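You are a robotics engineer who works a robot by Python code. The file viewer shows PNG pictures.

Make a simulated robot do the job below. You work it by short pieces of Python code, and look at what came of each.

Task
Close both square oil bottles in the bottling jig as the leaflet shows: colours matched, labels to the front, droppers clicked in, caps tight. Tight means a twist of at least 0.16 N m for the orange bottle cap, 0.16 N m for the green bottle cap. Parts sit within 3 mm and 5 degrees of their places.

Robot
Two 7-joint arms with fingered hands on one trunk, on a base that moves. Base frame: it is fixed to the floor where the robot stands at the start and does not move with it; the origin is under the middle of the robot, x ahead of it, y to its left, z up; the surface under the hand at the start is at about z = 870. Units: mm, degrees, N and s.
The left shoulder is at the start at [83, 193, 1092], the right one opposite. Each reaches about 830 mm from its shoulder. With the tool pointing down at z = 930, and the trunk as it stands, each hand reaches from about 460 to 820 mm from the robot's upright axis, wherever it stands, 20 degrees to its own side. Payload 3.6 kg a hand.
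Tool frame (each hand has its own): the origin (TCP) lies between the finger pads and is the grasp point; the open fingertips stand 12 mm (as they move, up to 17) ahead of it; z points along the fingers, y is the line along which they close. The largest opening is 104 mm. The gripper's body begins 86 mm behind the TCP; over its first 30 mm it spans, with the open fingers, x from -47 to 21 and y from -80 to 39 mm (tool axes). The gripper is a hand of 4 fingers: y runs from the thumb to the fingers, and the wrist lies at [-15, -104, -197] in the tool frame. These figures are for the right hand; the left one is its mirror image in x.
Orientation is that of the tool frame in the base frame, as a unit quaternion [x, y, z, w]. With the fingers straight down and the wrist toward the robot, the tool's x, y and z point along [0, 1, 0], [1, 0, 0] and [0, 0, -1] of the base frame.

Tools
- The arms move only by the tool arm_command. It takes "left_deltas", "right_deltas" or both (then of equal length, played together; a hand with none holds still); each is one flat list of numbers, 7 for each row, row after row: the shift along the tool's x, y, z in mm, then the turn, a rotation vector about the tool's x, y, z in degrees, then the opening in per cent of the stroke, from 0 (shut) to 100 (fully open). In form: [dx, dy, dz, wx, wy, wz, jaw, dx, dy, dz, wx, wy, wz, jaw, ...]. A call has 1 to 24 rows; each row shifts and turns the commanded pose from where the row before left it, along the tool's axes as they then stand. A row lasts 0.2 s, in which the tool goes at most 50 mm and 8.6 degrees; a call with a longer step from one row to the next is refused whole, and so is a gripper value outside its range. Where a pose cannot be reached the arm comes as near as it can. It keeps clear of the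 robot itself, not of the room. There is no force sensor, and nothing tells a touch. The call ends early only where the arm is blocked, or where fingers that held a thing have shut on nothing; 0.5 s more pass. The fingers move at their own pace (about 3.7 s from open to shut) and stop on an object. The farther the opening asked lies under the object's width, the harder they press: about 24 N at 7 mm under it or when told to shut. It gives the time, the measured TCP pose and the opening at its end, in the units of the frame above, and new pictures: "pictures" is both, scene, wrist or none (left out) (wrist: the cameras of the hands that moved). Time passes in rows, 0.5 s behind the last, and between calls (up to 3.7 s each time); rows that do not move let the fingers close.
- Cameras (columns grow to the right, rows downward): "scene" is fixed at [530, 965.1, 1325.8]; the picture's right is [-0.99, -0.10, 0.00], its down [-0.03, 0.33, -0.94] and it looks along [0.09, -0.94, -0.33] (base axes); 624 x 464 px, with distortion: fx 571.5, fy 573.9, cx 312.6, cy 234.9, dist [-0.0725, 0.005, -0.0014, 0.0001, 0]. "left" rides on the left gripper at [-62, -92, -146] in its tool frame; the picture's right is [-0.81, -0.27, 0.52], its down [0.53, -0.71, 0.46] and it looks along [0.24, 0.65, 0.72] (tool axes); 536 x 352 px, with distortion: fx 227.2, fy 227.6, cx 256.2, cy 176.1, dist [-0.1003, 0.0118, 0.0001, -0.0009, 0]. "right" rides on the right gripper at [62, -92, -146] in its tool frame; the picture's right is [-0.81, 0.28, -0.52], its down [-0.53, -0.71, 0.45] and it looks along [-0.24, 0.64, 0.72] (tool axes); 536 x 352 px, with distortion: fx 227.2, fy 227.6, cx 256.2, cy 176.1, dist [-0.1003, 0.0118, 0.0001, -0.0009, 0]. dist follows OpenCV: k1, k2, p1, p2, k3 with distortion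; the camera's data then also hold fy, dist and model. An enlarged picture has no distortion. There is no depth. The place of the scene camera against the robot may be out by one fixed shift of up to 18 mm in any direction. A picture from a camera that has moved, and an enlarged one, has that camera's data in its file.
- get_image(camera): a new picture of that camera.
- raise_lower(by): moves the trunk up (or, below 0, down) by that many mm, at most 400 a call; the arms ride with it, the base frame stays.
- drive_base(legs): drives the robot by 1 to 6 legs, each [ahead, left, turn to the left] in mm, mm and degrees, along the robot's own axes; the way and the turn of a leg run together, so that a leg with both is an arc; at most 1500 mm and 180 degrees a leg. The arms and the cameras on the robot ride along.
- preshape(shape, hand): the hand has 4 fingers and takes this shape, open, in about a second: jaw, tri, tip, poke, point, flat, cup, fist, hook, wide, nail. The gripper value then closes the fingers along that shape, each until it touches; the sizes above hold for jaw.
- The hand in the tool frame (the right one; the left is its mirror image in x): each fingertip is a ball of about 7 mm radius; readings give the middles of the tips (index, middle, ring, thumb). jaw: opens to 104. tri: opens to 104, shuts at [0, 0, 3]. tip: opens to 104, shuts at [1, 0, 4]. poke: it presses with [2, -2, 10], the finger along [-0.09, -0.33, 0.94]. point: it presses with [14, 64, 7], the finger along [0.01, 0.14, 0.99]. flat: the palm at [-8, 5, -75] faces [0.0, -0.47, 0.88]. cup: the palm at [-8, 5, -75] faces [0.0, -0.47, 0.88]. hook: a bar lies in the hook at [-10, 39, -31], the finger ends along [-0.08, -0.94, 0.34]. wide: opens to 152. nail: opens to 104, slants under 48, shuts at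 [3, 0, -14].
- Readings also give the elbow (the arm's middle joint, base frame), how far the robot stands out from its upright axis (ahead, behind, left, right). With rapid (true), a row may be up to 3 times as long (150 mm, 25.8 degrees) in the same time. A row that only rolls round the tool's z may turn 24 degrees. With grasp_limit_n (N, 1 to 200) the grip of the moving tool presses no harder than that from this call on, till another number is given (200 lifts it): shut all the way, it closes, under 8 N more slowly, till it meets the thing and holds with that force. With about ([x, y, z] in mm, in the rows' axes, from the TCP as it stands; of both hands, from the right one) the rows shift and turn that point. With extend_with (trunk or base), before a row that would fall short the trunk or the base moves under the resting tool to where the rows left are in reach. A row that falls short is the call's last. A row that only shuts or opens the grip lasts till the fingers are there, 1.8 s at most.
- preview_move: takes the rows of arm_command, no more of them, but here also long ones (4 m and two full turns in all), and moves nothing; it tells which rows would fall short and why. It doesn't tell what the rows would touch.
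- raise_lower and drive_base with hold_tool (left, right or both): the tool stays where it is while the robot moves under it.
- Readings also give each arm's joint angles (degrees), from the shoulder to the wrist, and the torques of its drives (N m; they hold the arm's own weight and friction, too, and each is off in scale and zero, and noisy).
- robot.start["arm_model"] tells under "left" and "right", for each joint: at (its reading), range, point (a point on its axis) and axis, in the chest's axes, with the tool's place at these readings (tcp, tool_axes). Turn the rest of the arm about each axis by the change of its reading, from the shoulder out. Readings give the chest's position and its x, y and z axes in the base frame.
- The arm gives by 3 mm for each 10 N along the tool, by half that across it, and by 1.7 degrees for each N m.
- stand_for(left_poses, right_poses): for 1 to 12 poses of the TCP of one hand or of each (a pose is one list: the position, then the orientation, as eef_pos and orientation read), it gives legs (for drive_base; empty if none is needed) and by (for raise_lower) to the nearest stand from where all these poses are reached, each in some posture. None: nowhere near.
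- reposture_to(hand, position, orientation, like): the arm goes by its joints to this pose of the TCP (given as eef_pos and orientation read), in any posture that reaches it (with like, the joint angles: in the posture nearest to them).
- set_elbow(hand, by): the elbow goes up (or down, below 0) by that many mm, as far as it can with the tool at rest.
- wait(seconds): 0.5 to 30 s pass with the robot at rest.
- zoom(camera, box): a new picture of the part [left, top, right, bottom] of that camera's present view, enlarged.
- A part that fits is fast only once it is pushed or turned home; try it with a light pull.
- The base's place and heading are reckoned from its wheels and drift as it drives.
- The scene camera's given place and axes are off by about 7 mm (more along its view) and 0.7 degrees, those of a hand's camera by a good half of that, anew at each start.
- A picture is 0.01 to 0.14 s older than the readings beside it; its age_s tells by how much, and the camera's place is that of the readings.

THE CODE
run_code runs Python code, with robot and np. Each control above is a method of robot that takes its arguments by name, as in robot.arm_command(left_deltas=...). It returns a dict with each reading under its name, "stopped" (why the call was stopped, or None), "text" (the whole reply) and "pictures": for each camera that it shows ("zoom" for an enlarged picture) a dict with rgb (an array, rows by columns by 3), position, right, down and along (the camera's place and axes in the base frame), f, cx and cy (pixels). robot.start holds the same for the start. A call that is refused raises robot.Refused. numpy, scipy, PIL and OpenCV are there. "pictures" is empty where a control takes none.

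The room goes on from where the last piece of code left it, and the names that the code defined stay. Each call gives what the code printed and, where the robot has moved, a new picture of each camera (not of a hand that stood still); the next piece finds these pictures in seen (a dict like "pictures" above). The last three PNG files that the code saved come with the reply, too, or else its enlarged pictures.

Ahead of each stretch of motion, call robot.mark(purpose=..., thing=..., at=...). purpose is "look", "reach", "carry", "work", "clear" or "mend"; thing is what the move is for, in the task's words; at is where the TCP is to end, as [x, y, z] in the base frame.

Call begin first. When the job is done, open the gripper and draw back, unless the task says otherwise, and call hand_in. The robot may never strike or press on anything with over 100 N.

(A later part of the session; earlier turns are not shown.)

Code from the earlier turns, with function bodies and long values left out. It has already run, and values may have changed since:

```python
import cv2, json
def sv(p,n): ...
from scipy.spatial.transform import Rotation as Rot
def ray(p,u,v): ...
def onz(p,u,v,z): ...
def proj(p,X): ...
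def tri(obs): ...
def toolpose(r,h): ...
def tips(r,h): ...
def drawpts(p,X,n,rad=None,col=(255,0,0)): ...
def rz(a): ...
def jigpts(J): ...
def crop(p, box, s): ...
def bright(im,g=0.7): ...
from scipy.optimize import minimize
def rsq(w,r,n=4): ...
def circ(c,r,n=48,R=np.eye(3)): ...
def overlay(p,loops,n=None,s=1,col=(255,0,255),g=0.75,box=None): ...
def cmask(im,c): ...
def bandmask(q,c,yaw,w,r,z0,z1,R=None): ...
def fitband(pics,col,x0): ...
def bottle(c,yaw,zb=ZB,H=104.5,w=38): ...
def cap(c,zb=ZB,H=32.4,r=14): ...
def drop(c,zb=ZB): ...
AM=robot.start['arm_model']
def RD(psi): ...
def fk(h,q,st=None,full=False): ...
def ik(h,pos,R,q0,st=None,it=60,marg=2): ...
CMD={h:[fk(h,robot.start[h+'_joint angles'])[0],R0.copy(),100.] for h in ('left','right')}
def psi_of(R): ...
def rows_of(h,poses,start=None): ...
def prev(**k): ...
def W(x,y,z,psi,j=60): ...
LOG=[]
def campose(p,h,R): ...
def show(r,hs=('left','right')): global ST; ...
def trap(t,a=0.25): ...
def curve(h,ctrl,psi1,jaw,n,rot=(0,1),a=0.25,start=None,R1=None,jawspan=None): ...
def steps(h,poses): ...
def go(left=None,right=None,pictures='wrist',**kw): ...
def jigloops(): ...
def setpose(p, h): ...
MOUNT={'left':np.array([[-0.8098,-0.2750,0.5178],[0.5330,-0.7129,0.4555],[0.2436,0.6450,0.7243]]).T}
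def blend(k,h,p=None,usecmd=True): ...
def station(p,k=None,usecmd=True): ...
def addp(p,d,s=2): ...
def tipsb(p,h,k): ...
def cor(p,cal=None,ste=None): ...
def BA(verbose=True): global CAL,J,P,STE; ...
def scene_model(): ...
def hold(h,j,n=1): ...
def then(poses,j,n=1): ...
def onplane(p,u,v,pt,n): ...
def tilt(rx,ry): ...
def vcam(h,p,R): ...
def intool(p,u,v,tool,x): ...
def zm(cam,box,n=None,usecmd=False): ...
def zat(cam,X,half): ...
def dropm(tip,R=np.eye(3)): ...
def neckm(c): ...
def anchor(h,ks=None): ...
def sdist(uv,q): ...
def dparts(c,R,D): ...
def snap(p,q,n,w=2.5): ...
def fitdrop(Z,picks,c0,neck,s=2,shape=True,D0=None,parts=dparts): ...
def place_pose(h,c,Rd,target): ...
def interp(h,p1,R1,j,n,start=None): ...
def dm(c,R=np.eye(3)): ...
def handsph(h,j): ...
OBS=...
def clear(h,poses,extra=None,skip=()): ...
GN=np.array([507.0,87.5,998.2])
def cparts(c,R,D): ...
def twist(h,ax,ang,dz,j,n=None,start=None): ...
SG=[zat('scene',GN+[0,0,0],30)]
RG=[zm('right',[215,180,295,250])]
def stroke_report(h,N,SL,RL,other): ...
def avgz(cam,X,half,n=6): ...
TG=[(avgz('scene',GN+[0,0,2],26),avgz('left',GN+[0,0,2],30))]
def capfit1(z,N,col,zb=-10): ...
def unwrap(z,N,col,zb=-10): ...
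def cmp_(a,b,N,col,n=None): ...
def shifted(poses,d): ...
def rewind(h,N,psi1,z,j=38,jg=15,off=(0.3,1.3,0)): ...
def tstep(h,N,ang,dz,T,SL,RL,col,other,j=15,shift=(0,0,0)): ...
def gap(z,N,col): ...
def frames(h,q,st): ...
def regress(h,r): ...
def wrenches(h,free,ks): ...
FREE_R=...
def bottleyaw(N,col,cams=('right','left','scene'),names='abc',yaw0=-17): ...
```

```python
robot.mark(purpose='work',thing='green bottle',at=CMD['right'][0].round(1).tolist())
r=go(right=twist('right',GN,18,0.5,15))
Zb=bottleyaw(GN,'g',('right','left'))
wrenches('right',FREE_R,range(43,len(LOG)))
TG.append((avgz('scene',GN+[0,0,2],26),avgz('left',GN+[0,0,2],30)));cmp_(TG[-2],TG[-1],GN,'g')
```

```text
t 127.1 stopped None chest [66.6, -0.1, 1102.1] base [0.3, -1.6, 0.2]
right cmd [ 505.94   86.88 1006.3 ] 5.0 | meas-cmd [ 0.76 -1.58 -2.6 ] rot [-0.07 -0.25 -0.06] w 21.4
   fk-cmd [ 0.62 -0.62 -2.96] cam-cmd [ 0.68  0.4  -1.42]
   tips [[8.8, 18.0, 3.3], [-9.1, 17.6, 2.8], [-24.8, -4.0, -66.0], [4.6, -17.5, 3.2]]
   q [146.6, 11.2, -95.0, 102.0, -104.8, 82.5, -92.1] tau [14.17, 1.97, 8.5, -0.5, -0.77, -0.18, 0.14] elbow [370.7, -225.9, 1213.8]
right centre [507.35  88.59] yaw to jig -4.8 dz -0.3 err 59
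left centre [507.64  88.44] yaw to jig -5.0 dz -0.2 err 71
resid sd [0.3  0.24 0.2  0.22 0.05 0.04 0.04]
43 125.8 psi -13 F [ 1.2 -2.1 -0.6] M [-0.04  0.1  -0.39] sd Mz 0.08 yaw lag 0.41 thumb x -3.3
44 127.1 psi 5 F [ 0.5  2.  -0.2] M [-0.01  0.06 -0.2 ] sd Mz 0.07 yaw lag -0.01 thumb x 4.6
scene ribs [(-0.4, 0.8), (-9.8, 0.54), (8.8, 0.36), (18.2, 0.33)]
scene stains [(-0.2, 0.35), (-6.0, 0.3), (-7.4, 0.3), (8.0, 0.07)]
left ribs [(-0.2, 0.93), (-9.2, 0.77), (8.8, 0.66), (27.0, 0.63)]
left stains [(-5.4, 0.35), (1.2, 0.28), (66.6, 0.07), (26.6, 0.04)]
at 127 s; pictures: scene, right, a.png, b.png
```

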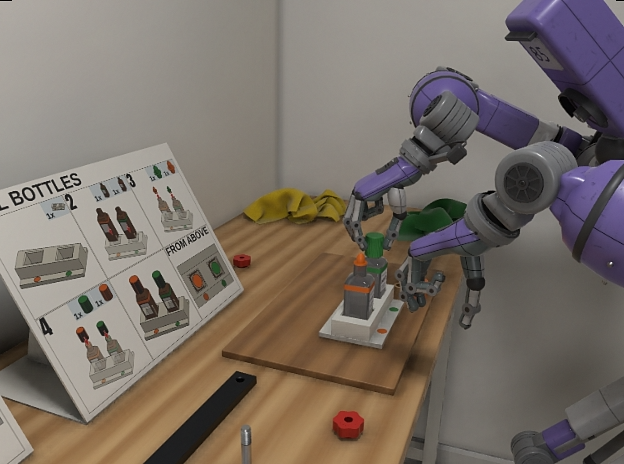

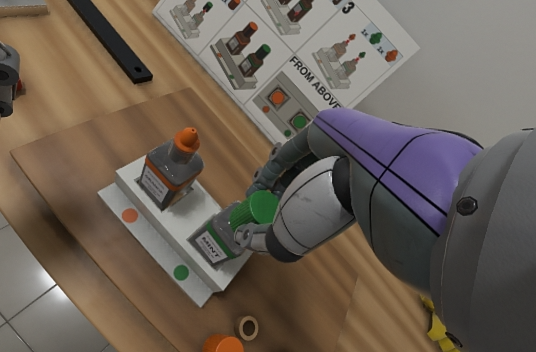

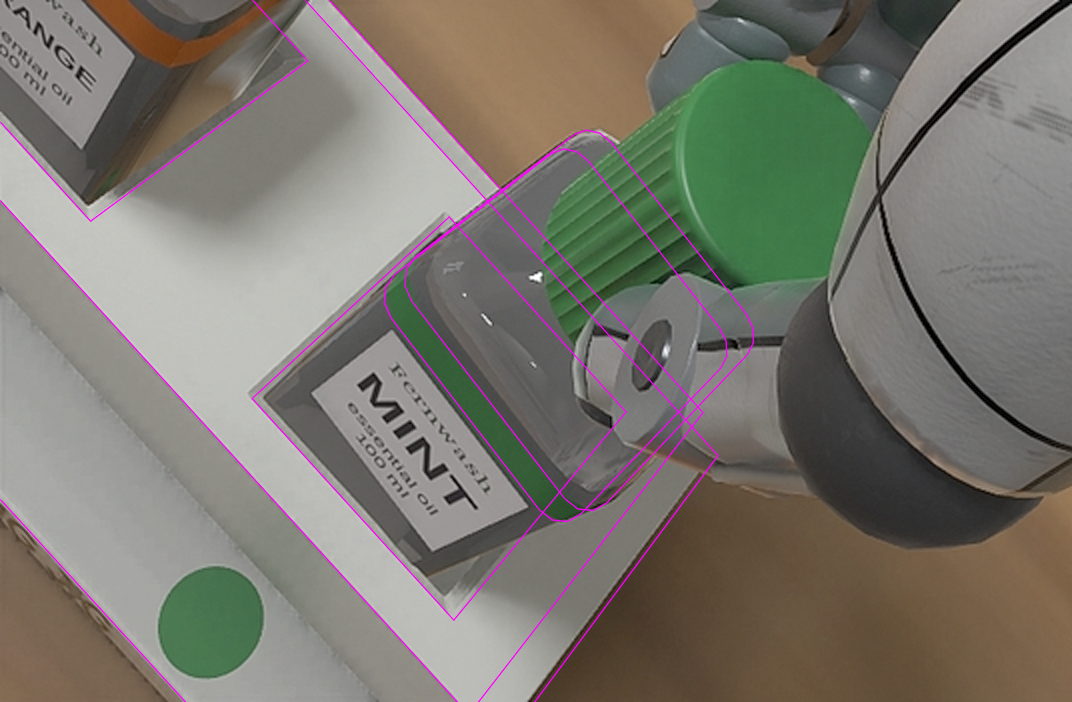

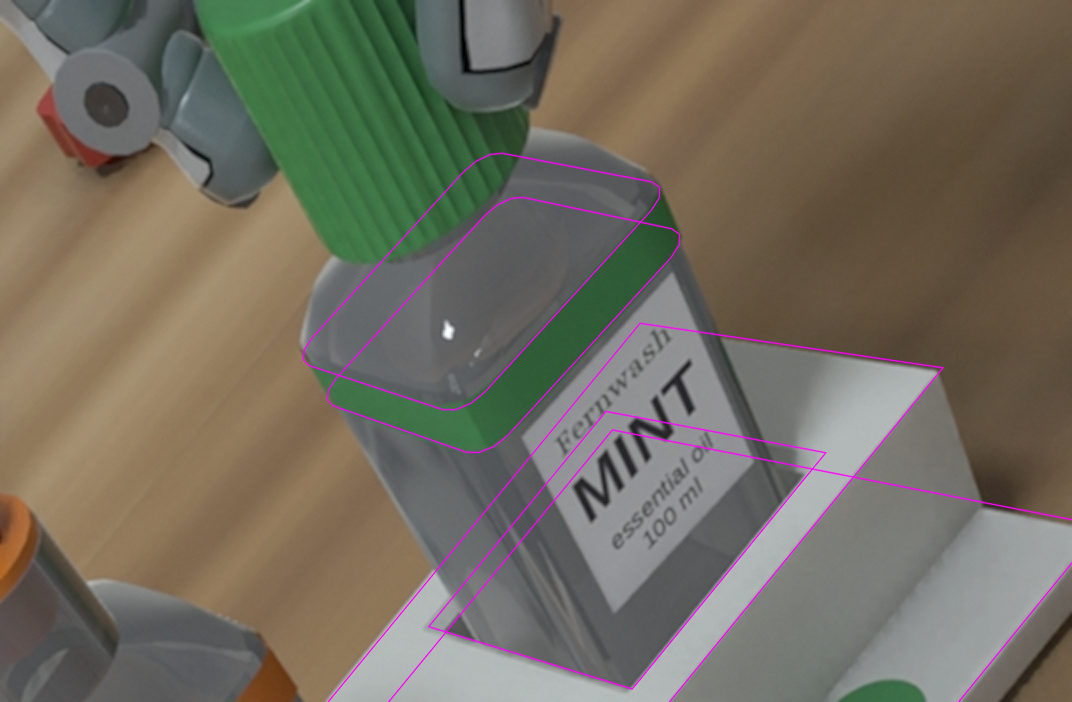

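```python
r=go(right=hold('right',15,2),grasp_limit_n=6)
Zb=bottleyaw(GN,'g',('right','left'))
wrenches('right',FREE_R,range(43,len(LOG)))
TG.append((avgz('scene',GN+[0,0,2],26),avgz('left',GN+[0,0,2],30)));cmp_(TG[-2],TG[-1],GN,'g')
```

```text
t 128.0 stopped None chest [66.5, 0.2, 1102.1] base [0.3, -1.6, 0.2]
right cmd [ 505.94   86.88 1006.3 ] 5.0 | meas-cmd [ 1.06  0.52 -1.9 ] rot [ 0.01 -0.32  0.11] w 23.0
   fk-cmd [-0.    0.19 -2.57] cam-cmd [0.83 0.99 0.04]
   tips [[9.5, 19.3, 3.4], [-8.5, 18.1, 2.8], [-24.8, -4.0, -66.0], [3.3, -19.2, 3.9]]
   q [146.6, 11.2, -94.9, 102.0, -104.7, 82.5, -92.1] tau [14.91, 1.69, 8.15, -0.31, -0.8, 0.09, 0.01] elbow [370.7, -225.9, 1213.8]
right centre [507.62  88.51] yaw to jig -5.1 dz -0.8 err 46
left centre [507.3   88.72] yaw to jig -4.7 dz -0.3 err 80
resid sd [0.3  0.24 0.2  0.22 0.05 0.04 0.04]
43 125.8 psi -13 F [ 1.2 -2.1 -0.6] M [-0.04  0.1  -0.39] sd Mz 0.08 yaw lag 0.41 thumb x -3.3
44 127.1 psi 5 F [ 0.5  2.  -0.2] M [-0.01  0.06 -0.2 ] sd Mz 0.07 yaw lag -0.01 thumb x 4.6
45 128.0 psi 5 F [-0.2  1.3  0.1] M [-0.18 -0.06 -0.2 ] sd Mz 0.07 yaw lag 0.06 thumb x 3.3
scene ribs [(0.0, 0.92), (9.2, 0.42), (-9.4, 0.42), (18.6, 0.4)]
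scene stains [(0.0, 0.62), (8.4, 0.15), (-8.4, 0.11), (16.4, 0.08)]
left ribs [(-0.2, 0.96), (-9.4, 0.82), (9.0, 0.73), (18.0, 0.67)]
left stains [(-4.2, 0.37), (17.8, 0.12), (11.2, 0.11), (73.2, 0.08)]
at 128 s; pictures: scene, a.png, b.png
```

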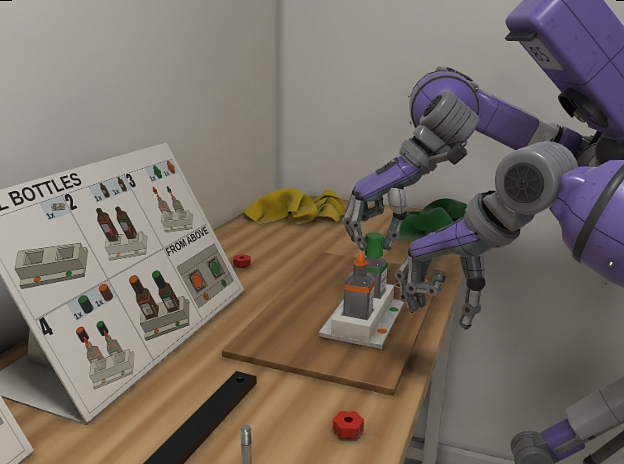

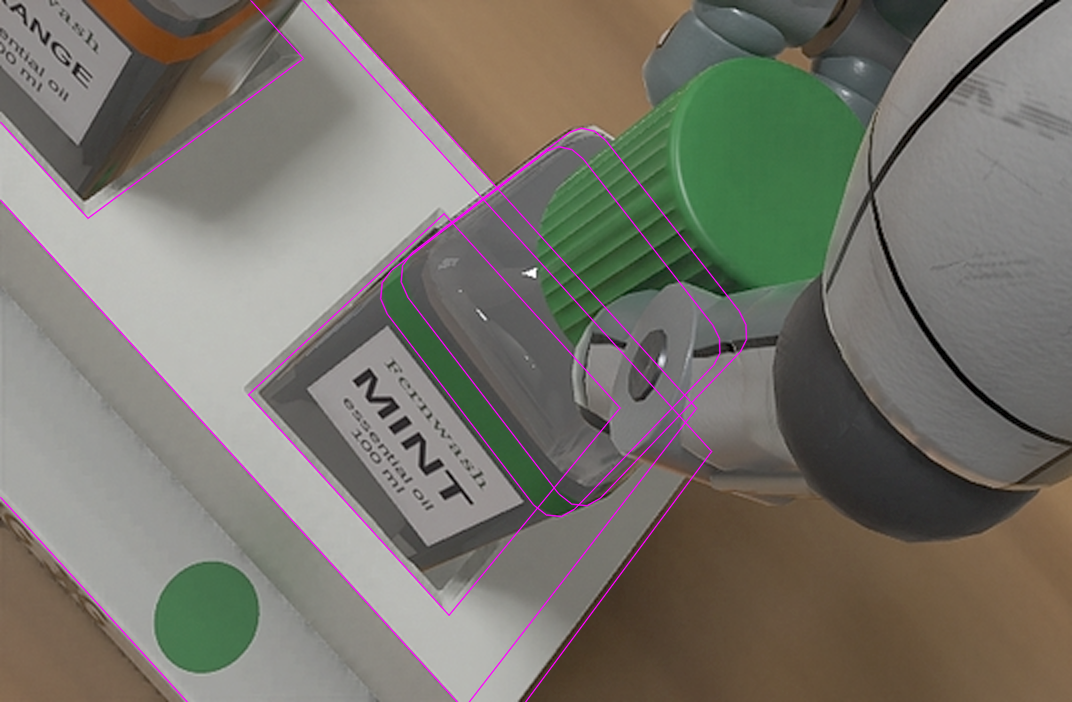

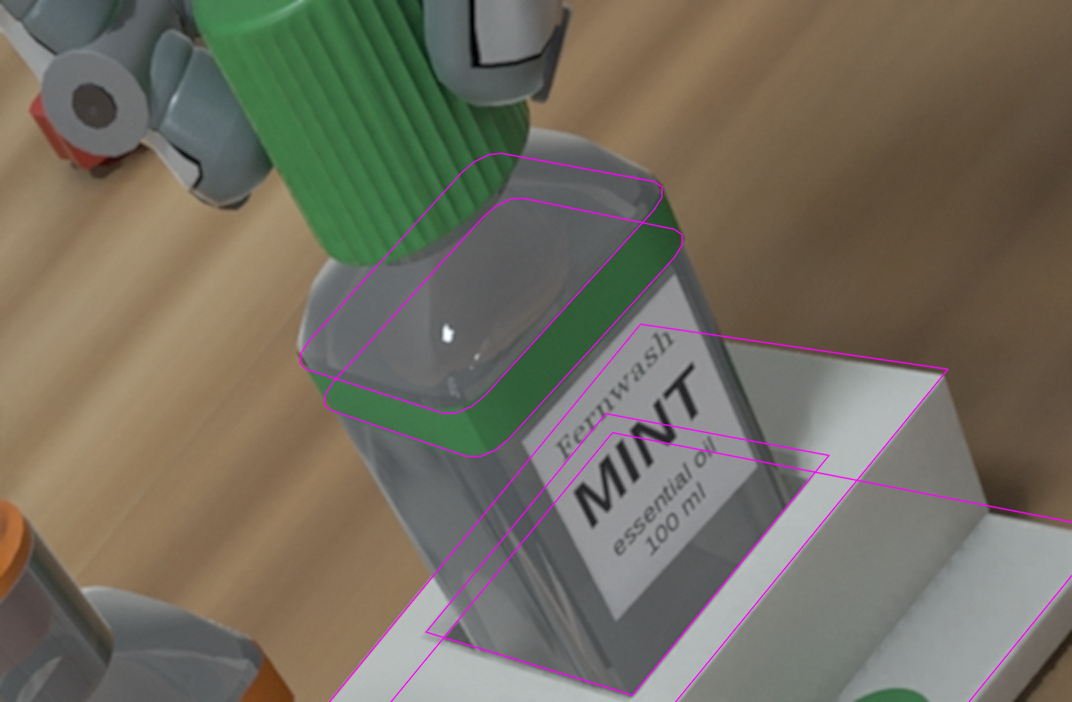

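```python
g1=robot.get_image(camera='scene');print(g1.keys());print(g1['text'])
rr=robot.preview_move(right_deltas=[0,0,0,0,0,0,15]);print(rr.keys())
for k in range(26,len(LOG)):
    r_=LOG[k][0];Y,Jm=regress('right',r_)
    print(k,round(psi_of(LOG[k][1]['right'][1])),r_['right_joint torques'],r_['right_gripper_width'],np.array(r_['right_fingertips'])[[0,1,3],:2].ravel())
print(Jm.round(3).tolist())
```

```text
dict_keys(['stopped', 'text', 'taken', 'pictures'])
taken
dict_keys(['stopped', 'text', 'every row is in reach', 'right fingertips at the last pose, as now bent (base frame)', 'pictures'])
26 58 [15.36, 1.51, 8.62, 0.33, -0.49, -0.31, -0.05] 23.1 [  8.3  18.3  -9.2  18.9   0.1 -16. ]
27 58 [13.95, 0.94, 7.31, 0.82, -0.39, 0.0, -0.11] 23.1 [  8.3  18.3  -9.2  18.9   0.1 -16. ]
28 -85 [12.57, 4.37, 4.01, -1.1, -0.3, 0.18, -0.17] 23.7 [  8.3  18.3  -9.5  18.6   0.1 -16.6]
29 58 [16.19, 0.99, 8.75, 0.46, -0.4, -0.18, -0.12] 23.5 [  7.1  17.9  -9.   18.    0.3 -18.8]
30 -85 [14.29, 5.08, 4.24, -1.29, -0.48, 0.68, -0.15] 23.5 [  8.7  17.4  -9.1  18.3  -0.6 -18.8]
31 45 [15.6, 1.33, 9.11, 0.22, -0.57, -0.25, -0.08] 23.5 [  8.7  17.4  -8.8  16.8   0.5 -18.4]
32 10 [14.95, 2.36, 8.17, -0.18, -0.98, -0.01, 0.0] 22.0 [  8.7  17.4  -7.7  17.5   0.5 -18.4]
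33 -49 [15.24, 3.95, 6.58, -0.19, -0.93, 0.39, -0.04] 22.0 [ 10.3  17.8  -7.7  17.5   0.5 -18.4]
34 -87 [15.22, 6.05, 3.9, -1.61, -0.85, 0.45, -0.08] 22.1 [ 10.3  17.8  -7.7  17.5   1.1 -18.6]
35 58 [16.97, 1.55, 9.74, 0.65, -0.5, -0.39, -0.08] 23.1 [  9.   18.4  -9.1  17.4   0.3 -18.1]
36 0 [15.19, 2.51, 7.81, -0.67, -0.85, 0.34, -0.15] 22.9 [  9.   18.4  -8.6  17.7   0.3 -18.1]
37 -86 [15.2, 5.23, 4.25, -1.13, -0.57, 0.57, -0.17] 22.8 [  9.   18.4  -8.6  17.7   0.3 -18.1]
38 58 [15.78, 1.73, 8.58, 0.35, -0.53, -0.13, -0.12] 20.7 [  9.6  17.6  -9.2  17.8   0.1 -19.1]
39 -9 [13.88, 2.34, 6.78, -0.03, -0.28, 0.36, -0.16] 20.4 [  9.6  17.6  -9.2  17.8  -0.2 -19.2]
40 -86 [14.08, 4.41, 4.56, -0.76, -0.13, 0.16, -0.13] 21.1 [  8.5  16.5 -10.1  17.2  -0.2 -19.2]
41 50 [16.13, 1.4, 9.12, 0.12, -0.55, -0.29, -0.1] 22.9 [  8.7  19.1  -8.9  18.9   0.9 -18.4]
42 1 [15.42, 3.61, 7.34, -1.08, -0.83, 0.73, 0.01] 21.2 [  9.9  16.5  -7.8  18.8  -4.5 -18.2]
43 -13 [15.1, 4.19, 6.27, -1.17, -0.71, 0.94, 0.14] 21.4 [  9.4  16.7  -7.7  20.2  -3.3 -17.8]
44 5 [14.17, 1.97, 8.5, -0.5, -0.77, -0.18, 0.14] 21.4 [  8.8  18.   -9.1  17.6   4.6 -17.5]
45 5 [14.91, 1.69, 8.15, -0.31, -0.8, 0.09, 0.01] 23.0 [  9.5  19.3  -8.5  18.1   3.3 -19.2]
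[[0.087, 0.256, -0.092, -0.304, -0.194, 0.021, 0.009], [-0.0, -0.353, 0.244, 0.045, -0.005, -0.219, 0.036], [0.423, 0.111, 0.333, -0.131, -0.102, -0.016, 0.009], [0.0, 0.399, 0.9, -0.382, 0.02, -0.797, 0.602], [-1.0, 0.0, -0.194, 0.084, 0.996, -0.034, 0.053], [-0.0, -0.917, 0.391, 0.92, -0.082, -0.604, -0.797]]
at 128 s; pictures: scene
```

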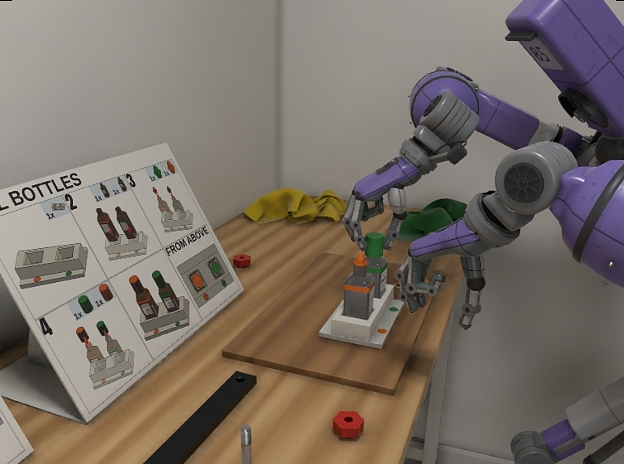

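```python
T=np.array([LOG[k][0]['left_joint torques'] for k in range(8,len(LOG))]);print(T.mean(0),T.std(0));print(T[:,6],T[:,5],T[:,4],T[:,1])
yl=np.array([[np.degrees(Rot.from_matrix(R@LOG[k][1]['left'][1].T).as_rotvec())[2] for R in (toolpose(LOG[k][0],'left')[1],fk('left',LOG[k][0]['left_joint angles'],LOG[k][0])[1])] for k in range(8,len(LOG))]);print(yl.mean(0),yl.std(0))
for k in range(24,len(LOG)):
    r_=LOG[k][0];Rc=LOG[k][1]['right'][1];p=r_['pictures'].get('right')
    Rs=[toolpose(r_,'right')[1],fk('right',r_['right_joint angles'],r_)[1]]+([np.c_[p['right'],p['down'],p['along']]@MOUNT['right'].T] if p else [])
    print(k,round(psi_of(Rc)),[np.degrees(Rot.from_matrix(R@Rc.T).as_rotvec()).round(2).tolist() for R in Rs], r_['right_joint torques'][6], round(r_['right_joint angles'][6]-LOG[k-1][0]['right_joint angles'][6],1))
```

```text
[ 4.81 -3.7   8.51 -1.68  0.05  0.58 -0.06] [0.16 0.27 0.11 0.1  0.02 0.03 0.02]
[-0.05 -0.04 -0.08 -0.1  -0.05 -0.04 -0.06 -0.03 -0.05 -0.06 -0.05 -0.04 -0.05 -0.05 -0.06 -0.06 -0.06 -0.05 -0.04 -0.04 -0.09 -0.04 -0.08 -0.05 -0.06 -0.09
 -0.07 -0.07 -0.08 -0.04 -0.06 -0.05 -0.1  -0.04 -0.06 -0.08 -0.05 -0.05] [0.49 0.58 0.62 0.62 0.59 0.53 0.58 0.58 0.59 0.59 0.58 0.6  0.56 0.58 0.58 0.58 0.57 0.56 0.56 0.59 0.61 0.57 0.63 0.59 0.59 0.6  0.6  0.58 0.59 0.5  0.59
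 0.6  0.65 0.57 0.58 0.58 0.56 0.56] [0.1  0.04 0.06 0.01 0.05 0.05 0.06 0.04 0.04 0.05 0.06 0.05 0.05 0.04 0.06 0.06 0.04 0.04 0.04 0.03 0.05 0.04 0.09 0.05 0.06 0.06 0.06 0.04 0.04 0.08 0.04
 0.06 0.01 0.04 0.06 0.07 0.03 0.06] [-3.36 -3.92 -3.34 -3.21 -4.05 -3.73 -3.85 -3.81 -3.99 -3.51 -3.92 -3.52 -3.97 -3.61 -3.97 -3.95 -4.18 -3.77 -3.77 -3.83 -3.39 -3.81 -3.32 -3.81 -3.54 -3.36
 -3.46 -3.79 -3.25 -3.63 -3.92 -3.62 -3.45 -3.74 -3.39 -3.66 -4.29 -3.95]
[-0.05  0.1 ] [0.   0.04]
24 35 [[-0.1, 0.05, -0.03], [-0.22, 0.04, 0.07], [-0.13, 0.08, 0.02]] -0.04 -37.7
25 35 [[-0.1, 0.05, -0.03], [-0.21, -0.02, -0.01], [-0.13, 0.05, -0.06]] -0.07 0.1
26 58 [[-0.19, 0.17, -0.27], [-0.29, 0.17, -0.26], [-0.23, 0.11, -0.41]] -0.05 -17.9
27 58 [[0.12, -0.26, 0.06], [0.15, -0.35, 0.25], [0.01, -0.22, 0.23]] -0.11 0.8
28 -85 [[0.08, -0.25, -0.07], [0.09, -0.22, -0.02], [0.12, -0.35, -0.08]] -0.17 122.2
29 58 [[-0.02, -0.33, -0.42], [-0.03, -0.3, -0.32], [0.07, -0.27, -0.38]] -0.12 -121.3
30 -85 [[0.07, -0.02, 0.04], [0.08, 0.03, -0.07], [0.17, 0.01, -0.08]] -0.15 121.7
31 45 [[-0.14, 0.03, 0.18], [-0.09, -0.02, 0.14], [-0.06, 0.01, 0.04]] -0.08 -103.3
32 10 [[0.05, -0.13, -0.26], [0.07, 0.06, -0.38], [0.15, 0.04, -0.22]] 0.0 42.6
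33 -49 [[0.23, -0.15, -0.28], [0.15, -0.13, -0.22], [0.17, -0.21, -0.24]] -0.04 44.3
34 -87 [[0.07, 0.29, -0.03], [0.07, 0.26, -0.04], [0.1, 0.31, 0.1]] -0.08 16.5
35 58 [[0.25, 0.05, -0.3], [0.22, 0.06, -0.24], [0.15, 0.1, -0.3]] -0.08 -122.4
36 0 [[0.08, 0.08, -0.15], [0.15, 0.05, -0.21], [0.17, -0.01, -0.27]] -0.15 70.3
37 -86 [[-0.11, -0.0, 0.01], [-0.11, -0.09, 0.03], [-0.05, -0.02, 0.02]] -0.17 53.0
38 58 [[0.16, -0.28, -0.27], [0.11, -0.26, -0.33], [0.21, -0.29, -0.36]] -0.12 -122.9
39 -9 [[0.24, -0.1, -0.07], [0.28, -0.27, -0.06], [0.39, -0.22, -0.05]] -0.16 77.7
40 -86 [[0.0, -0.11, 0.01], [-0.06, -0.05, 0.01], [-0.09, -0.07, -0.1]] -0.13 45.6
41 50 [[0.18, -0.19, 0.01], [0.16, -0.13, -0.08], [0.08, -0.24, -0.15]] -0.1 -112.0
42 1 [[0.08, -0.24, 0.31], [0.13, -0.27, 0.33], [0.12, -0.29, 0.28]] 0.01 57.6
43 -13 [[0.32, -0.04, 0.41], [0.24, -0.06, 0.42], [0.31, 0.06, 0.4]] 0.14 11.4
44 5 [[-0.07, -0.25, -0.06], [-0.09, -0.23, 0.03], [-0.02, -0.24, -0.03]] 0.14 -15.2
45 5 [[0.01, -0.32, 0.11], [-0.01, -0.15, 0.07], [0.09, -0.18, -0.03]] 0.01 0.0
at 128 s; pictures: none, as the robot has not moved
```

```python
r=go(right=shifted(twist('right',GN,4,0.3,15),[0,-0.6,0]))
Zb=bottleyaw(GN,'g',('right','left'))
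wrenches('right',FREE_R,range(45,len(LOG)))
TG.append((avgz('scene',GN+[0,0,2],26),avgz('left',GN+[0,0,2],30)));cmp_(TG[-2],TG[-1],GN,'g')
```

```text
t 128.7 stopped None chest [66.6, 0.2, 1102.1] base [0.3, -1.6, 0.2]
right cmd [ 505.99   86.2  1006.6 ] 9.0 | meas-cmd [ 1.21  1.   -1.9 ] rot [ 0.01 -0.16 -0.33] w 22.7
   fk-cmd [ 0.91  0.21 -2.53] cam-cmd [0.32 0.71 0.47]
   tips [[9.5, 19.3, 3.4], [-8.5, 18.1, 2.8], [-24.8, -4.0, -66.0], [1.8, -19.6, 2.9]]
   q [146.2, 12.4, -94.6, 102.6, -105.0, 80.6, -95.6] tau [14.7, 2.29, 8.63, -0.06, -0.85, 0.02, -0.15] elbow [369.0, -231.2, 1212.8]
right centre [508.08  88.11] yaw to jig -1.8 dz -0.8 err 46
left centre [507.57  88.45] yaw to jig -1.3 dz -0.1 err 73
resid sd [0.3  0.24 0.2  0.22 0.05 0.04 0.04]
45 128.0 psi 5 F [-0.2  1.3  0.1] M [-0.18 -0.06 -0.2 ] sd Mz 0.07 yaw lag 0.06 thumb x 3.3
46 128.7 psi 9 F [-0.2  0.   0.9] M [-0.01 -0.02  0.08] sd Mz 0.07 yaw lag -0.36 thumb x 1.8
scene ribs [(-3.4, 0.92), (15.2, 0.41), (5.8, 0.41), (24.6, 0.34)]
scene stains [(-3.0, 0.38), (5.6, 0.1), (12.6, 0.08), (60.0, 0.05)]
left ribs [(-4.0, 0.96), (5.0, 0.78), (14.2, 0.72), (32.4, 0.66)]
left stains [(-4.8, 0.35), (32.8, 0.06), (50.6, 0.04), (40.8, 0.04)]
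at 129 s; pictures: scene, right, a.png, b.png
```

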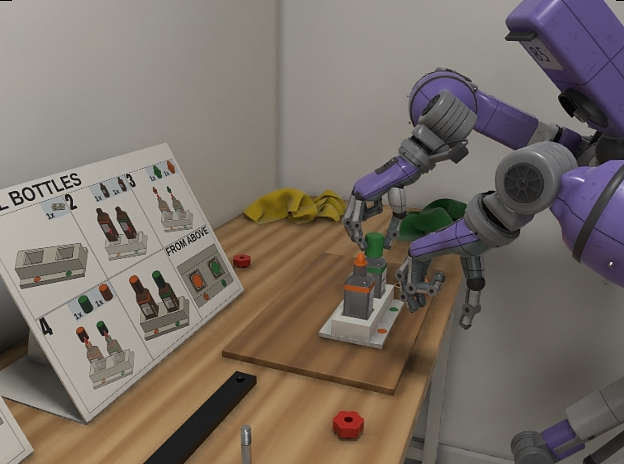

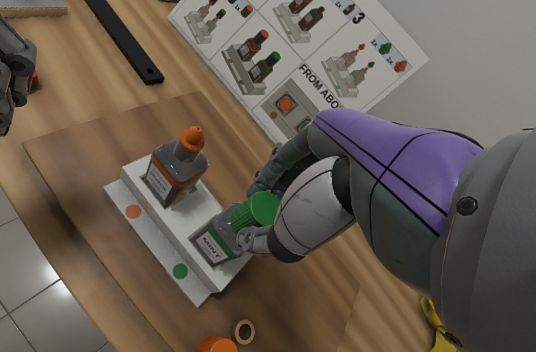

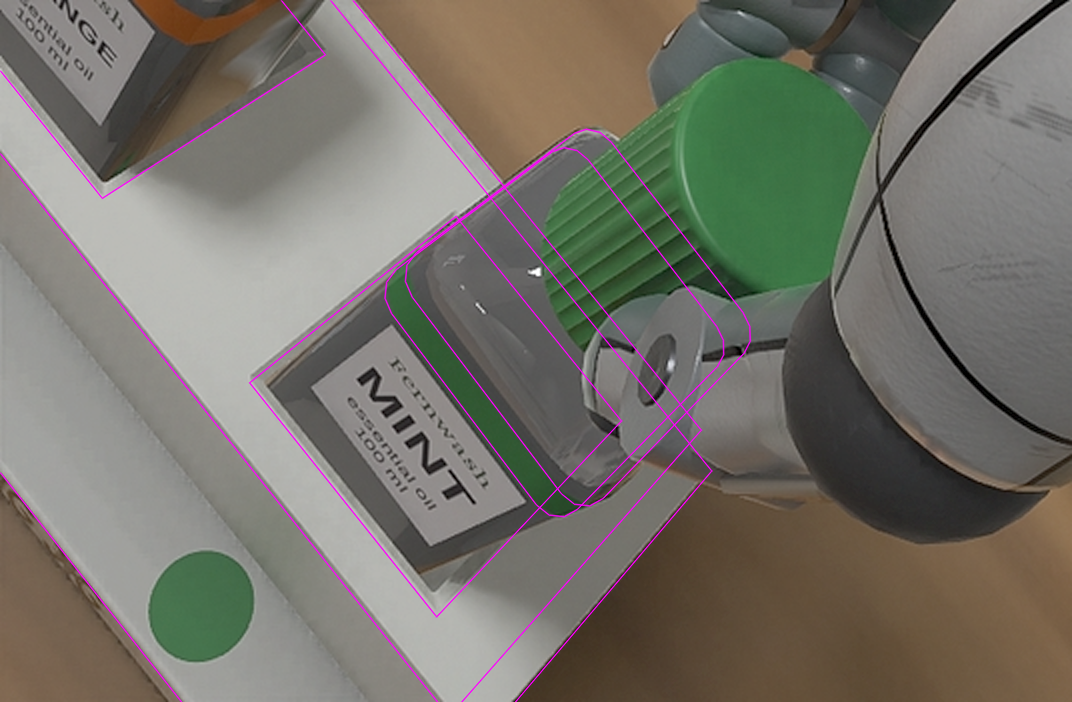

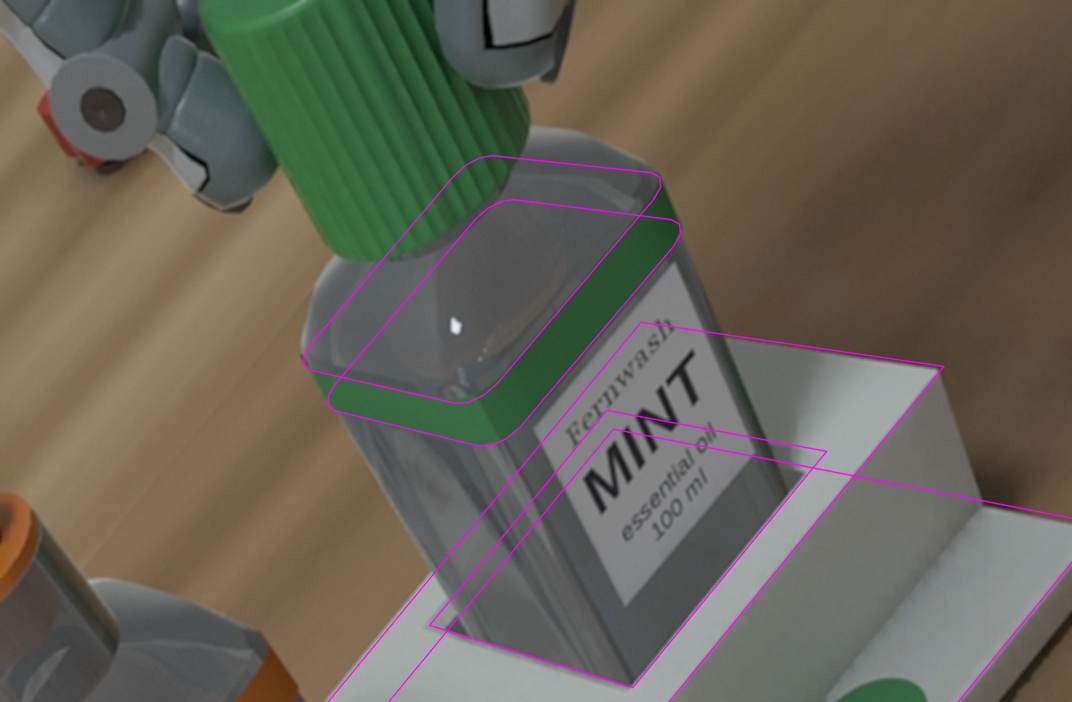

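```python
ON=np.array([527.3,165.2,998.2])
OBS['gnoz']=(GN,15,1018)
for x,y,z,psi in ((620,-90,1030,45),(600,-100,1040,45),(640,-90,1040,45),(620,-120,1060,45),(580,-120,1060,42),(560,-140,1060,40),(640,-70,1020,48)):
    p=np.array([x,y,z],float);q=vcam('right',p,RD(psi));qq,e1,e2=ik('right',p,RD(psi),ST['right_joint angles']);O=fk('right',qq,ST,True)[2]
    print((x,y,z,psi),q['position'].round(),proj(q,[ON+[0,0,35],ON-[0,0,15],ON-[0,0,70],GN+[0,0,19]]).round().tolist(),qq.round(),round(e1,1),O[3].round(),O[5].round())
for psi in (0,30,50,70,90):
    qq,e1,e2=ik('left',np.array([422.6,23.7,908.7]),RD(psi),[147,40,-99,112,74,-101,108],ST);O=fk('left',qq,ST,True)[2];print(psi,qq.round(),round(e1,1),O[3].round(),O[5].round())
```

```text
(620, -90, 1030, 45) [ 511. -111. 1176.] [[85.0, -10.0], [84.0, 35.0], [84.0, 73.0], [63.0, 53.0]] [ 136.   43.  -87.   85.  -86.   65. -170.] 40.7 [ 325. -383. 1150.] [ 547. -210. 1219.]
(600, -100, 1040, 45) [ 491. -121. 1186.] [[106.0, -1.0], [102.0, 40.0], [100.0, 74.0], [89.0, 58.0]] [ 124.   44.  -66.   89.  -93.   76. -170.] 41.7 [ 326. -390. 1105.] [ 533. -226. 1224.]
(640, -90, 1040, 45) [ 531. -111. 1186.] [[61.0, -5.0], [64.0, 40.0], [67.0, 77.0], [36.0, 60.0]] [ 136.   42.  -86.   80.  -86.   65. -170.] 62.3 [ 326. -382. 1150.] [ 561. -229. 1224.]
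(620, -120, 1060, 45) [ 511. -141. 1206.] [[83.0, 3.0], [83.0, 41.0], [83.0, 74.0], [64.0, 58.0]] [ 124.   47.  -65.   84.  -91.   76. -170.] 67.2 [ 315. -402. 1109.] [ 542. -270. 1232.]
(580, -120, 1060, 42) [ 470. -135. 1206.] [[108.0, 9.0], [105.0, 45.0], [102.0, 77.0], [97.0, 64.0]] [ 127.   44.  -65.   92.  -92.   80. -170.] 11.3 [ 326. -389. 1118.] [ 512. -213. 1253.]
(560, -140, 1060, 40) [ 450. -152. 1206.] [[114.0, 2.0], [110.0, 37.0], [107.0, 69.0], [107.0, 54.0]] [ 131.   48.  -71.   97.  -88.   78. -169.] 0.0 [ 308. -407. 1134.] [ 491. -218. 1256.]
(640, -70, 1020, 48) [ 532.  -97. 1166.] [[77.0, -15.0], [77.0, 34.0], [78.0, 74.0], [45.0, 52.0]] [ 135.   42.  -87.   80.  -86.   63. -170.] 79.1 [ 328. -381. 1142.] [ 566. -228. 1204.]
0 [136.  29. -99. 136.  61. -91. 107.] 0.0 [ 363.  321. 1150.] [ 318.   39. 1106.]
30 [ 145.   17. -106.  127.   77.  -98.  138.] 0.0 [ 371.  255. 1197.] [ 325.  -16. 1106.]
50 [ 149.   10. -110.  119.   89.  -99.  154.] 0.0 [ 369.  219. 1217.] [ 344.  -47. 1106.]
70 [ 153.    4. -115.  110.  103.  -97.  165.] 0.0 [ 362.  190. 1235.] [ 373.  -69. 1106.]
90 [ 162.   -5. -128.  102.  124.  -87.  170.] 0.0 [ 334.  144. 1273.] [ 408.  -81. 1106.]
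at 129 s; pictures: none, as the robot has not moved
```

```python
rw=np.array([585,-150,1050.]);p0=CMD['right'][0]
pr=hold('right',42)+curve('right',[p0+[8,-60,55],rw],33,42,10,rot=(0.2,1),start=[p0,CMD['right'][1],42])
cl=clear('right',pr[1:]);print(steps('right',pr),cl)
rr=prev(right=pr)
if 'short' not in rr['text'] and min(cl.values())>2:
    robot.mark(purpose='clear',thing='green bottle cap',at=rw.tolist())
    r=go(right=pr)
    Zb=bottleyaw(GN,'g',('right','left','scene'),yaw0=-15)
```

```text
(np.float64(34.5), np.float64(3.41)) {'gbody': 24.1, 'gnoz': 4.7, 'obody': 45.0, 'onoz': 48.5, 'ocap': 100.5, 'ring1': 120.4, 'ring2': 152.9, 'jig': 77.8}
every row is in reach
right fingertips at the last pose, as now bent (base frame): [[596.0, -132.0, 1044.0], [605.0, -148.0, 1045.0], [595.0, -173.0, 1114.0], [568.0, -159.0, 1045.0]]
t 132.3 stopped None chest [66.7, 0.1, 1101.8] base [0.3, -1.6, 0.2]
right cmd [ 585. -150. 1050.] 33.0 | meas-cmd [ 0.   0.2 -1.9] rot [ 0.37  0.19 -0.13] w 42.0
   fk-cmd [ 0.3  -0.44 -2.67] cam-cmd [-1.17  0.29 -0.58]
   tips [[9.7, 29.8, 4.3], [-8.8, 27.9, 3.7], [-24.9, -7.1, -56.2], [0.2, -31.1, 2.6]]
   q [140.8, 48.5, -86.8, 94.4, -86.1, 69.5, -164.3] tau [14.1, -0.55, 8.54, 0.75, -0.5, -0.34, -0.09] elbow [298.9, -405.1, 1162.8]
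right centre [507.27  86.84] yaw to jig 0.1 dz 0.3 err 259
left centre [507.27  88.24] yaw to jig -0.5 dz -0.5 err 69
scene centre [506.93  87.74] yaw to jig 0.8 dz 0.1 err 2030
at 132 s; pictures: scene, right, a.png, b.png, c.png
```

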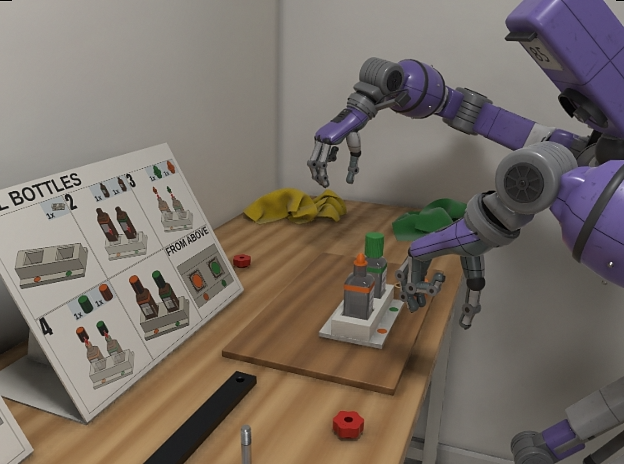

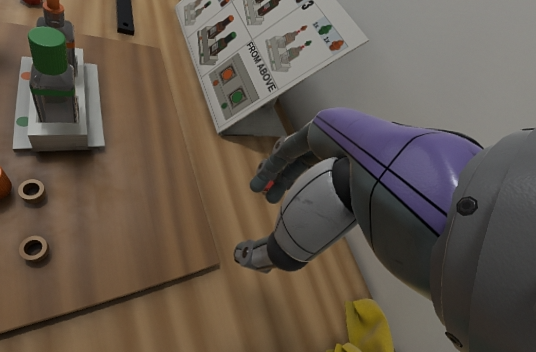

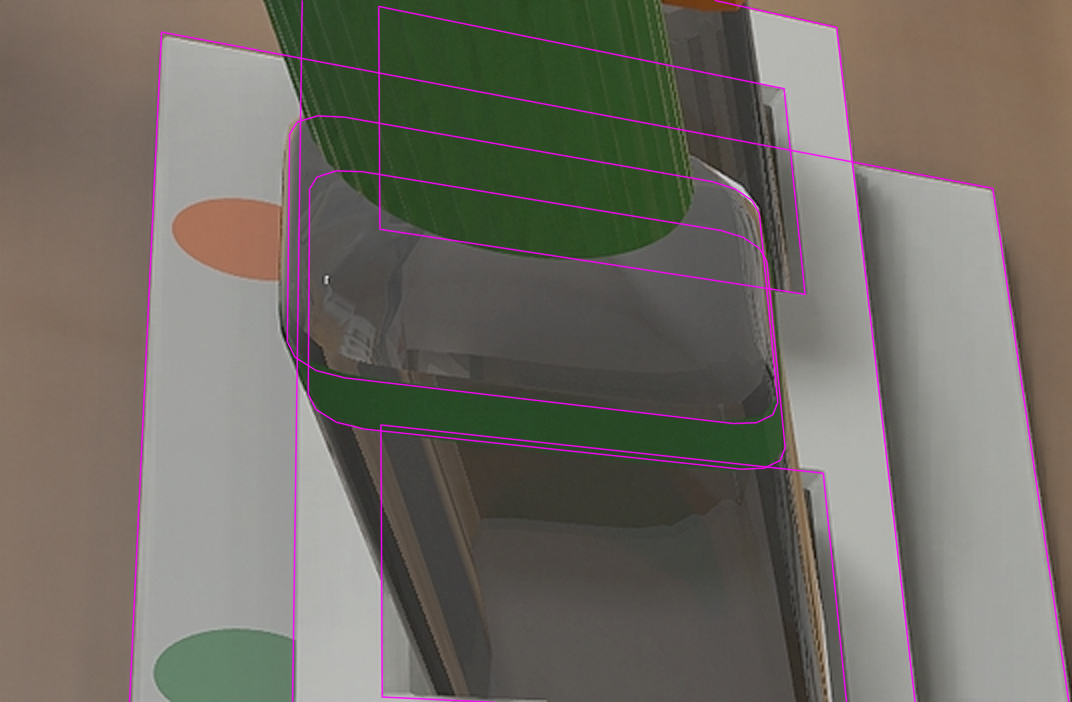

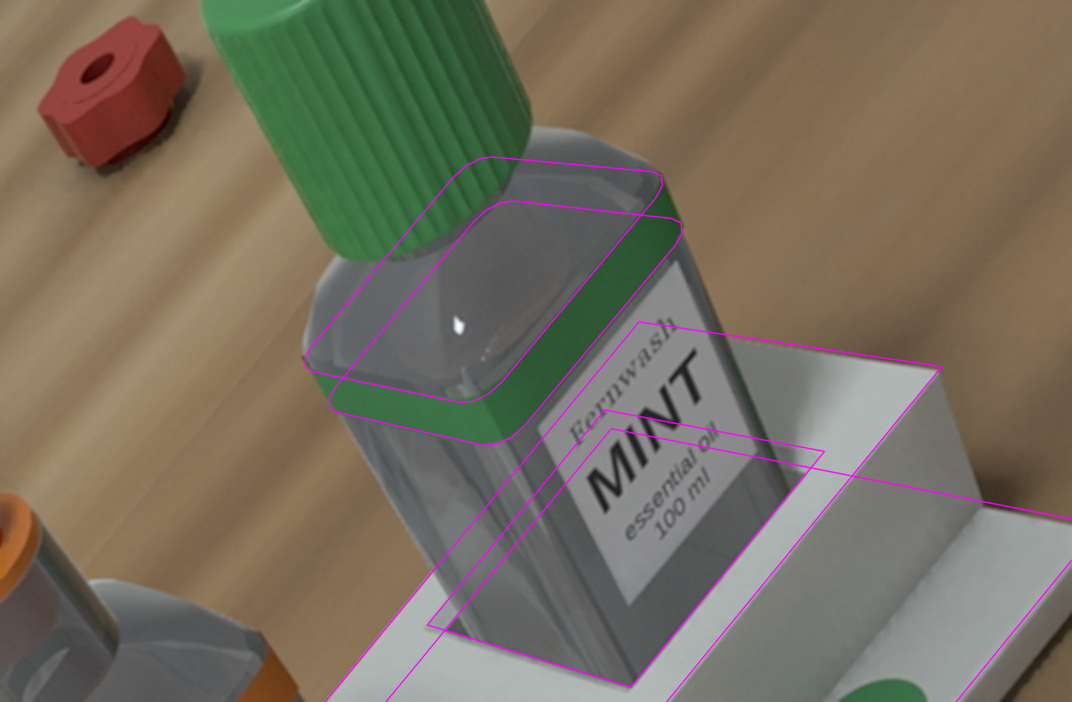

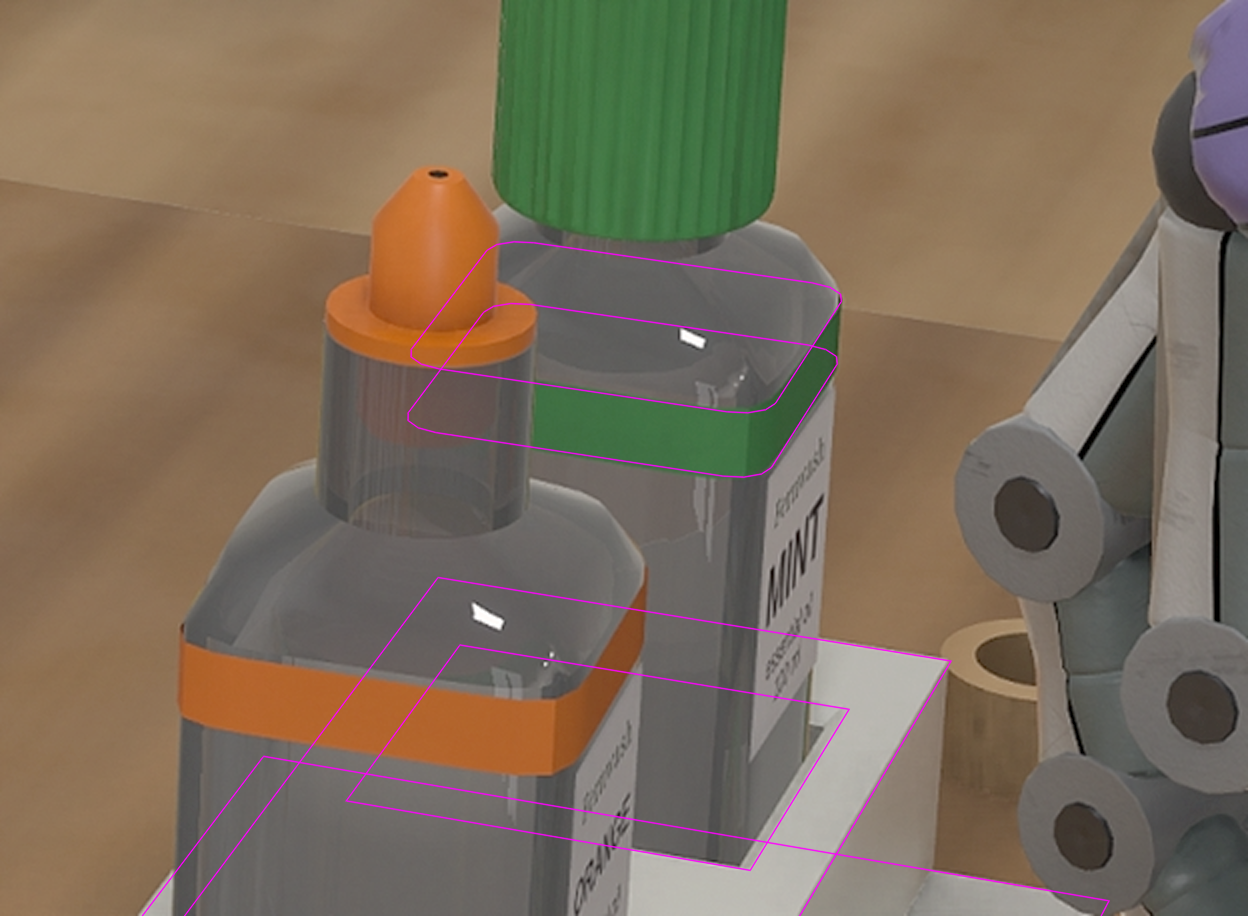

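```python
Zo=[zat('left',ON+[0,0,8],22),zat('scene',ON+[0,0,8],22),zat('left',P['ocap']-[0,0,15],35)]
ims=[overlay(z,dm(ON+[0,0,2])[:2]+cap(P['ocap'],883.2,33.2,15)) for z in Zo]
sv(np.hstack([im[:351] for im in ims]),'c')
anchor('left',list(range(len(LOG)-6,len(LOG))))
oc=np.r_[P['ocap'][:2],908.9]-1.5*RD(50)[:,1]
p0=CMD['left'][0]
pl=curve('left',[[405,150,1010],oc+[-5,0,100],oc],50,42,16,rot=(0,0.85))
print(steps('left',pl),clear('left',pl))
prev(left=pl);
seq=[pl[5],pl[10],pl[-1],W(422,30,1000,55),W(470,100,1060,85),W(527,165,1050,120),W(527,165,1012,130)]+[W(527,165,1010,p) for p in (120,90,60,30,0,-30,-60,-80,-100,-110,-120,-130,-140,-150)]
prev(left=seq);print([(i+1,round(psi_of(s[1]))) for i,s in enumerate(seq)])
```

```text
anchor left [-0.4   0.4  -0.58]
(np.float64(26.5), np.float64(7.35)) {'gbody': 13.9, 'gnoz': 15.0, 'obody': 51.9, 'onoz': 40.8, 'ocap': 6.0, 'ring1': 18.8, 'ring2': 49.9, 'jig': 8.1}
every row is in reach
left fingertips at the last pose, as now bent (base frame): [[451.0, 43.0, 906.0], [437.0, 55.0, 906.0], [398.0, 33.0, 964.0], [398.0, -5.0, 906.0]]
every row is in reach
left fingertips at the last pose, as now bent (base frame): [[492.0, 155.0, 1007.0], [501.0, 140.0, 1007.0], [545.0, 147.0, 1066.0], [558.0, 183.0, 1008.0]]
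[(1, 0), (2, 37), (3, 50), (4, 55), (5, 85), (6, 120), (7, 130), (8, 120), (9, 90), (10, 60), (11, 30), (12, 0), (13, -30), (14, -60), (15, -80), (16, -100), (17, -110), (18, -120), (19, -130), (20, -140), (21, -150)]
at 132 s; pictures: scene, c.png
```

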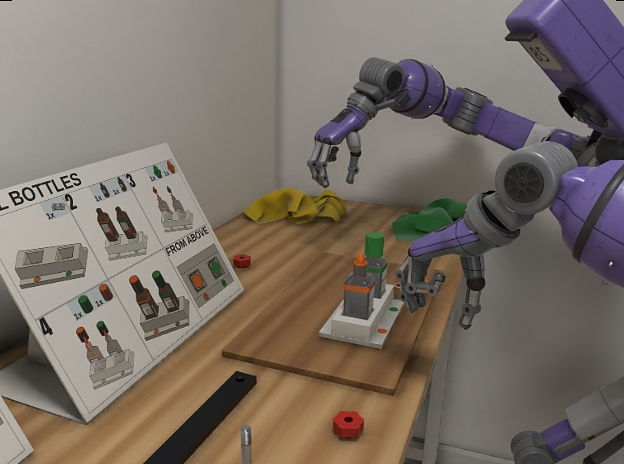

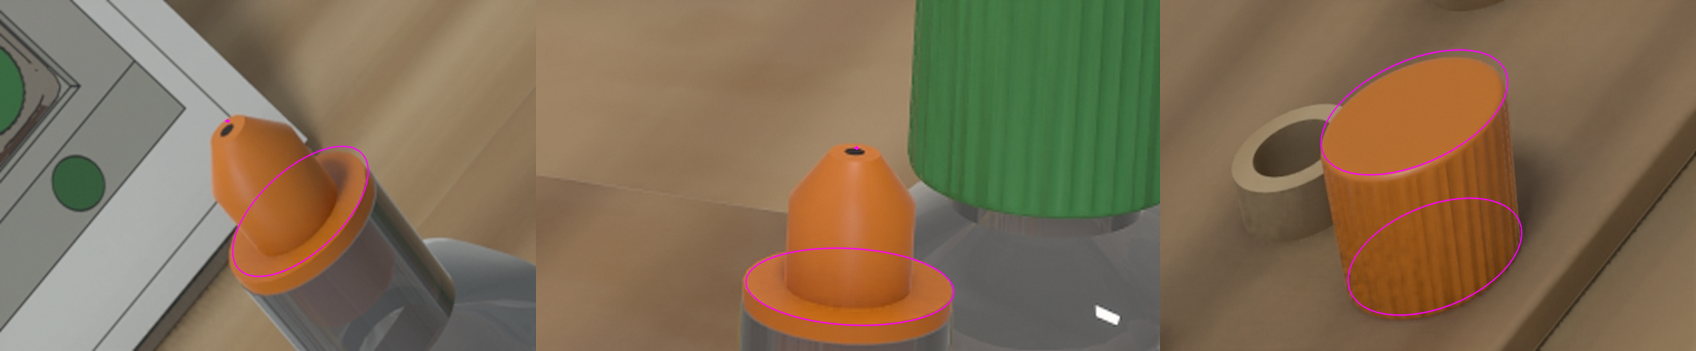

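```python
ON=np.array([527.5,165.6,998.2])
robot.mark(purpose='reach',thing='orange bottle cap',at=oc.round(1).tolist())
r=go(left=pl)
Z=[zat('left',P['ocap']-[0,0,10],40),zat('scene',P['ocap']-[0,0,10],40)]
for z,n in zip(Z,'abc'): overlay(z,cap(P['ocap'],883.2,33,15),n,1.5)
```

```text
t 135.8 stopped None chest [66.6, 0.2, 1102.1] base [0.3, -1.6, 0.2]
left cmd [421.6   22.59 908.9 ] 50.0 | meas-cmd [-0.7   0.21 -0.3 ] rot [ 0.08  0.22 -0.13] w 42.7
   fk-cmd [-0.59 -0.26 -1.45] cam-cmd [-2.05 -0.19  0.01]
   tips [[-9.1, 29.4, 4.0], [9.4, 27.6, 4.0], [25.5, -6.8, -54.9], [0.1, -29.1, 3.7]]
   q [144.2, 10.9, -105.9, 119.2, 87.1, -103.6, 153.8] tau [10.23, 2.43, 7.61, -1.86, -0.29, -0.46, -0.02] elbow [378.8, 222.4, 1197.2]
at 136 s; pictures: scene, left, a.png, b.png
```

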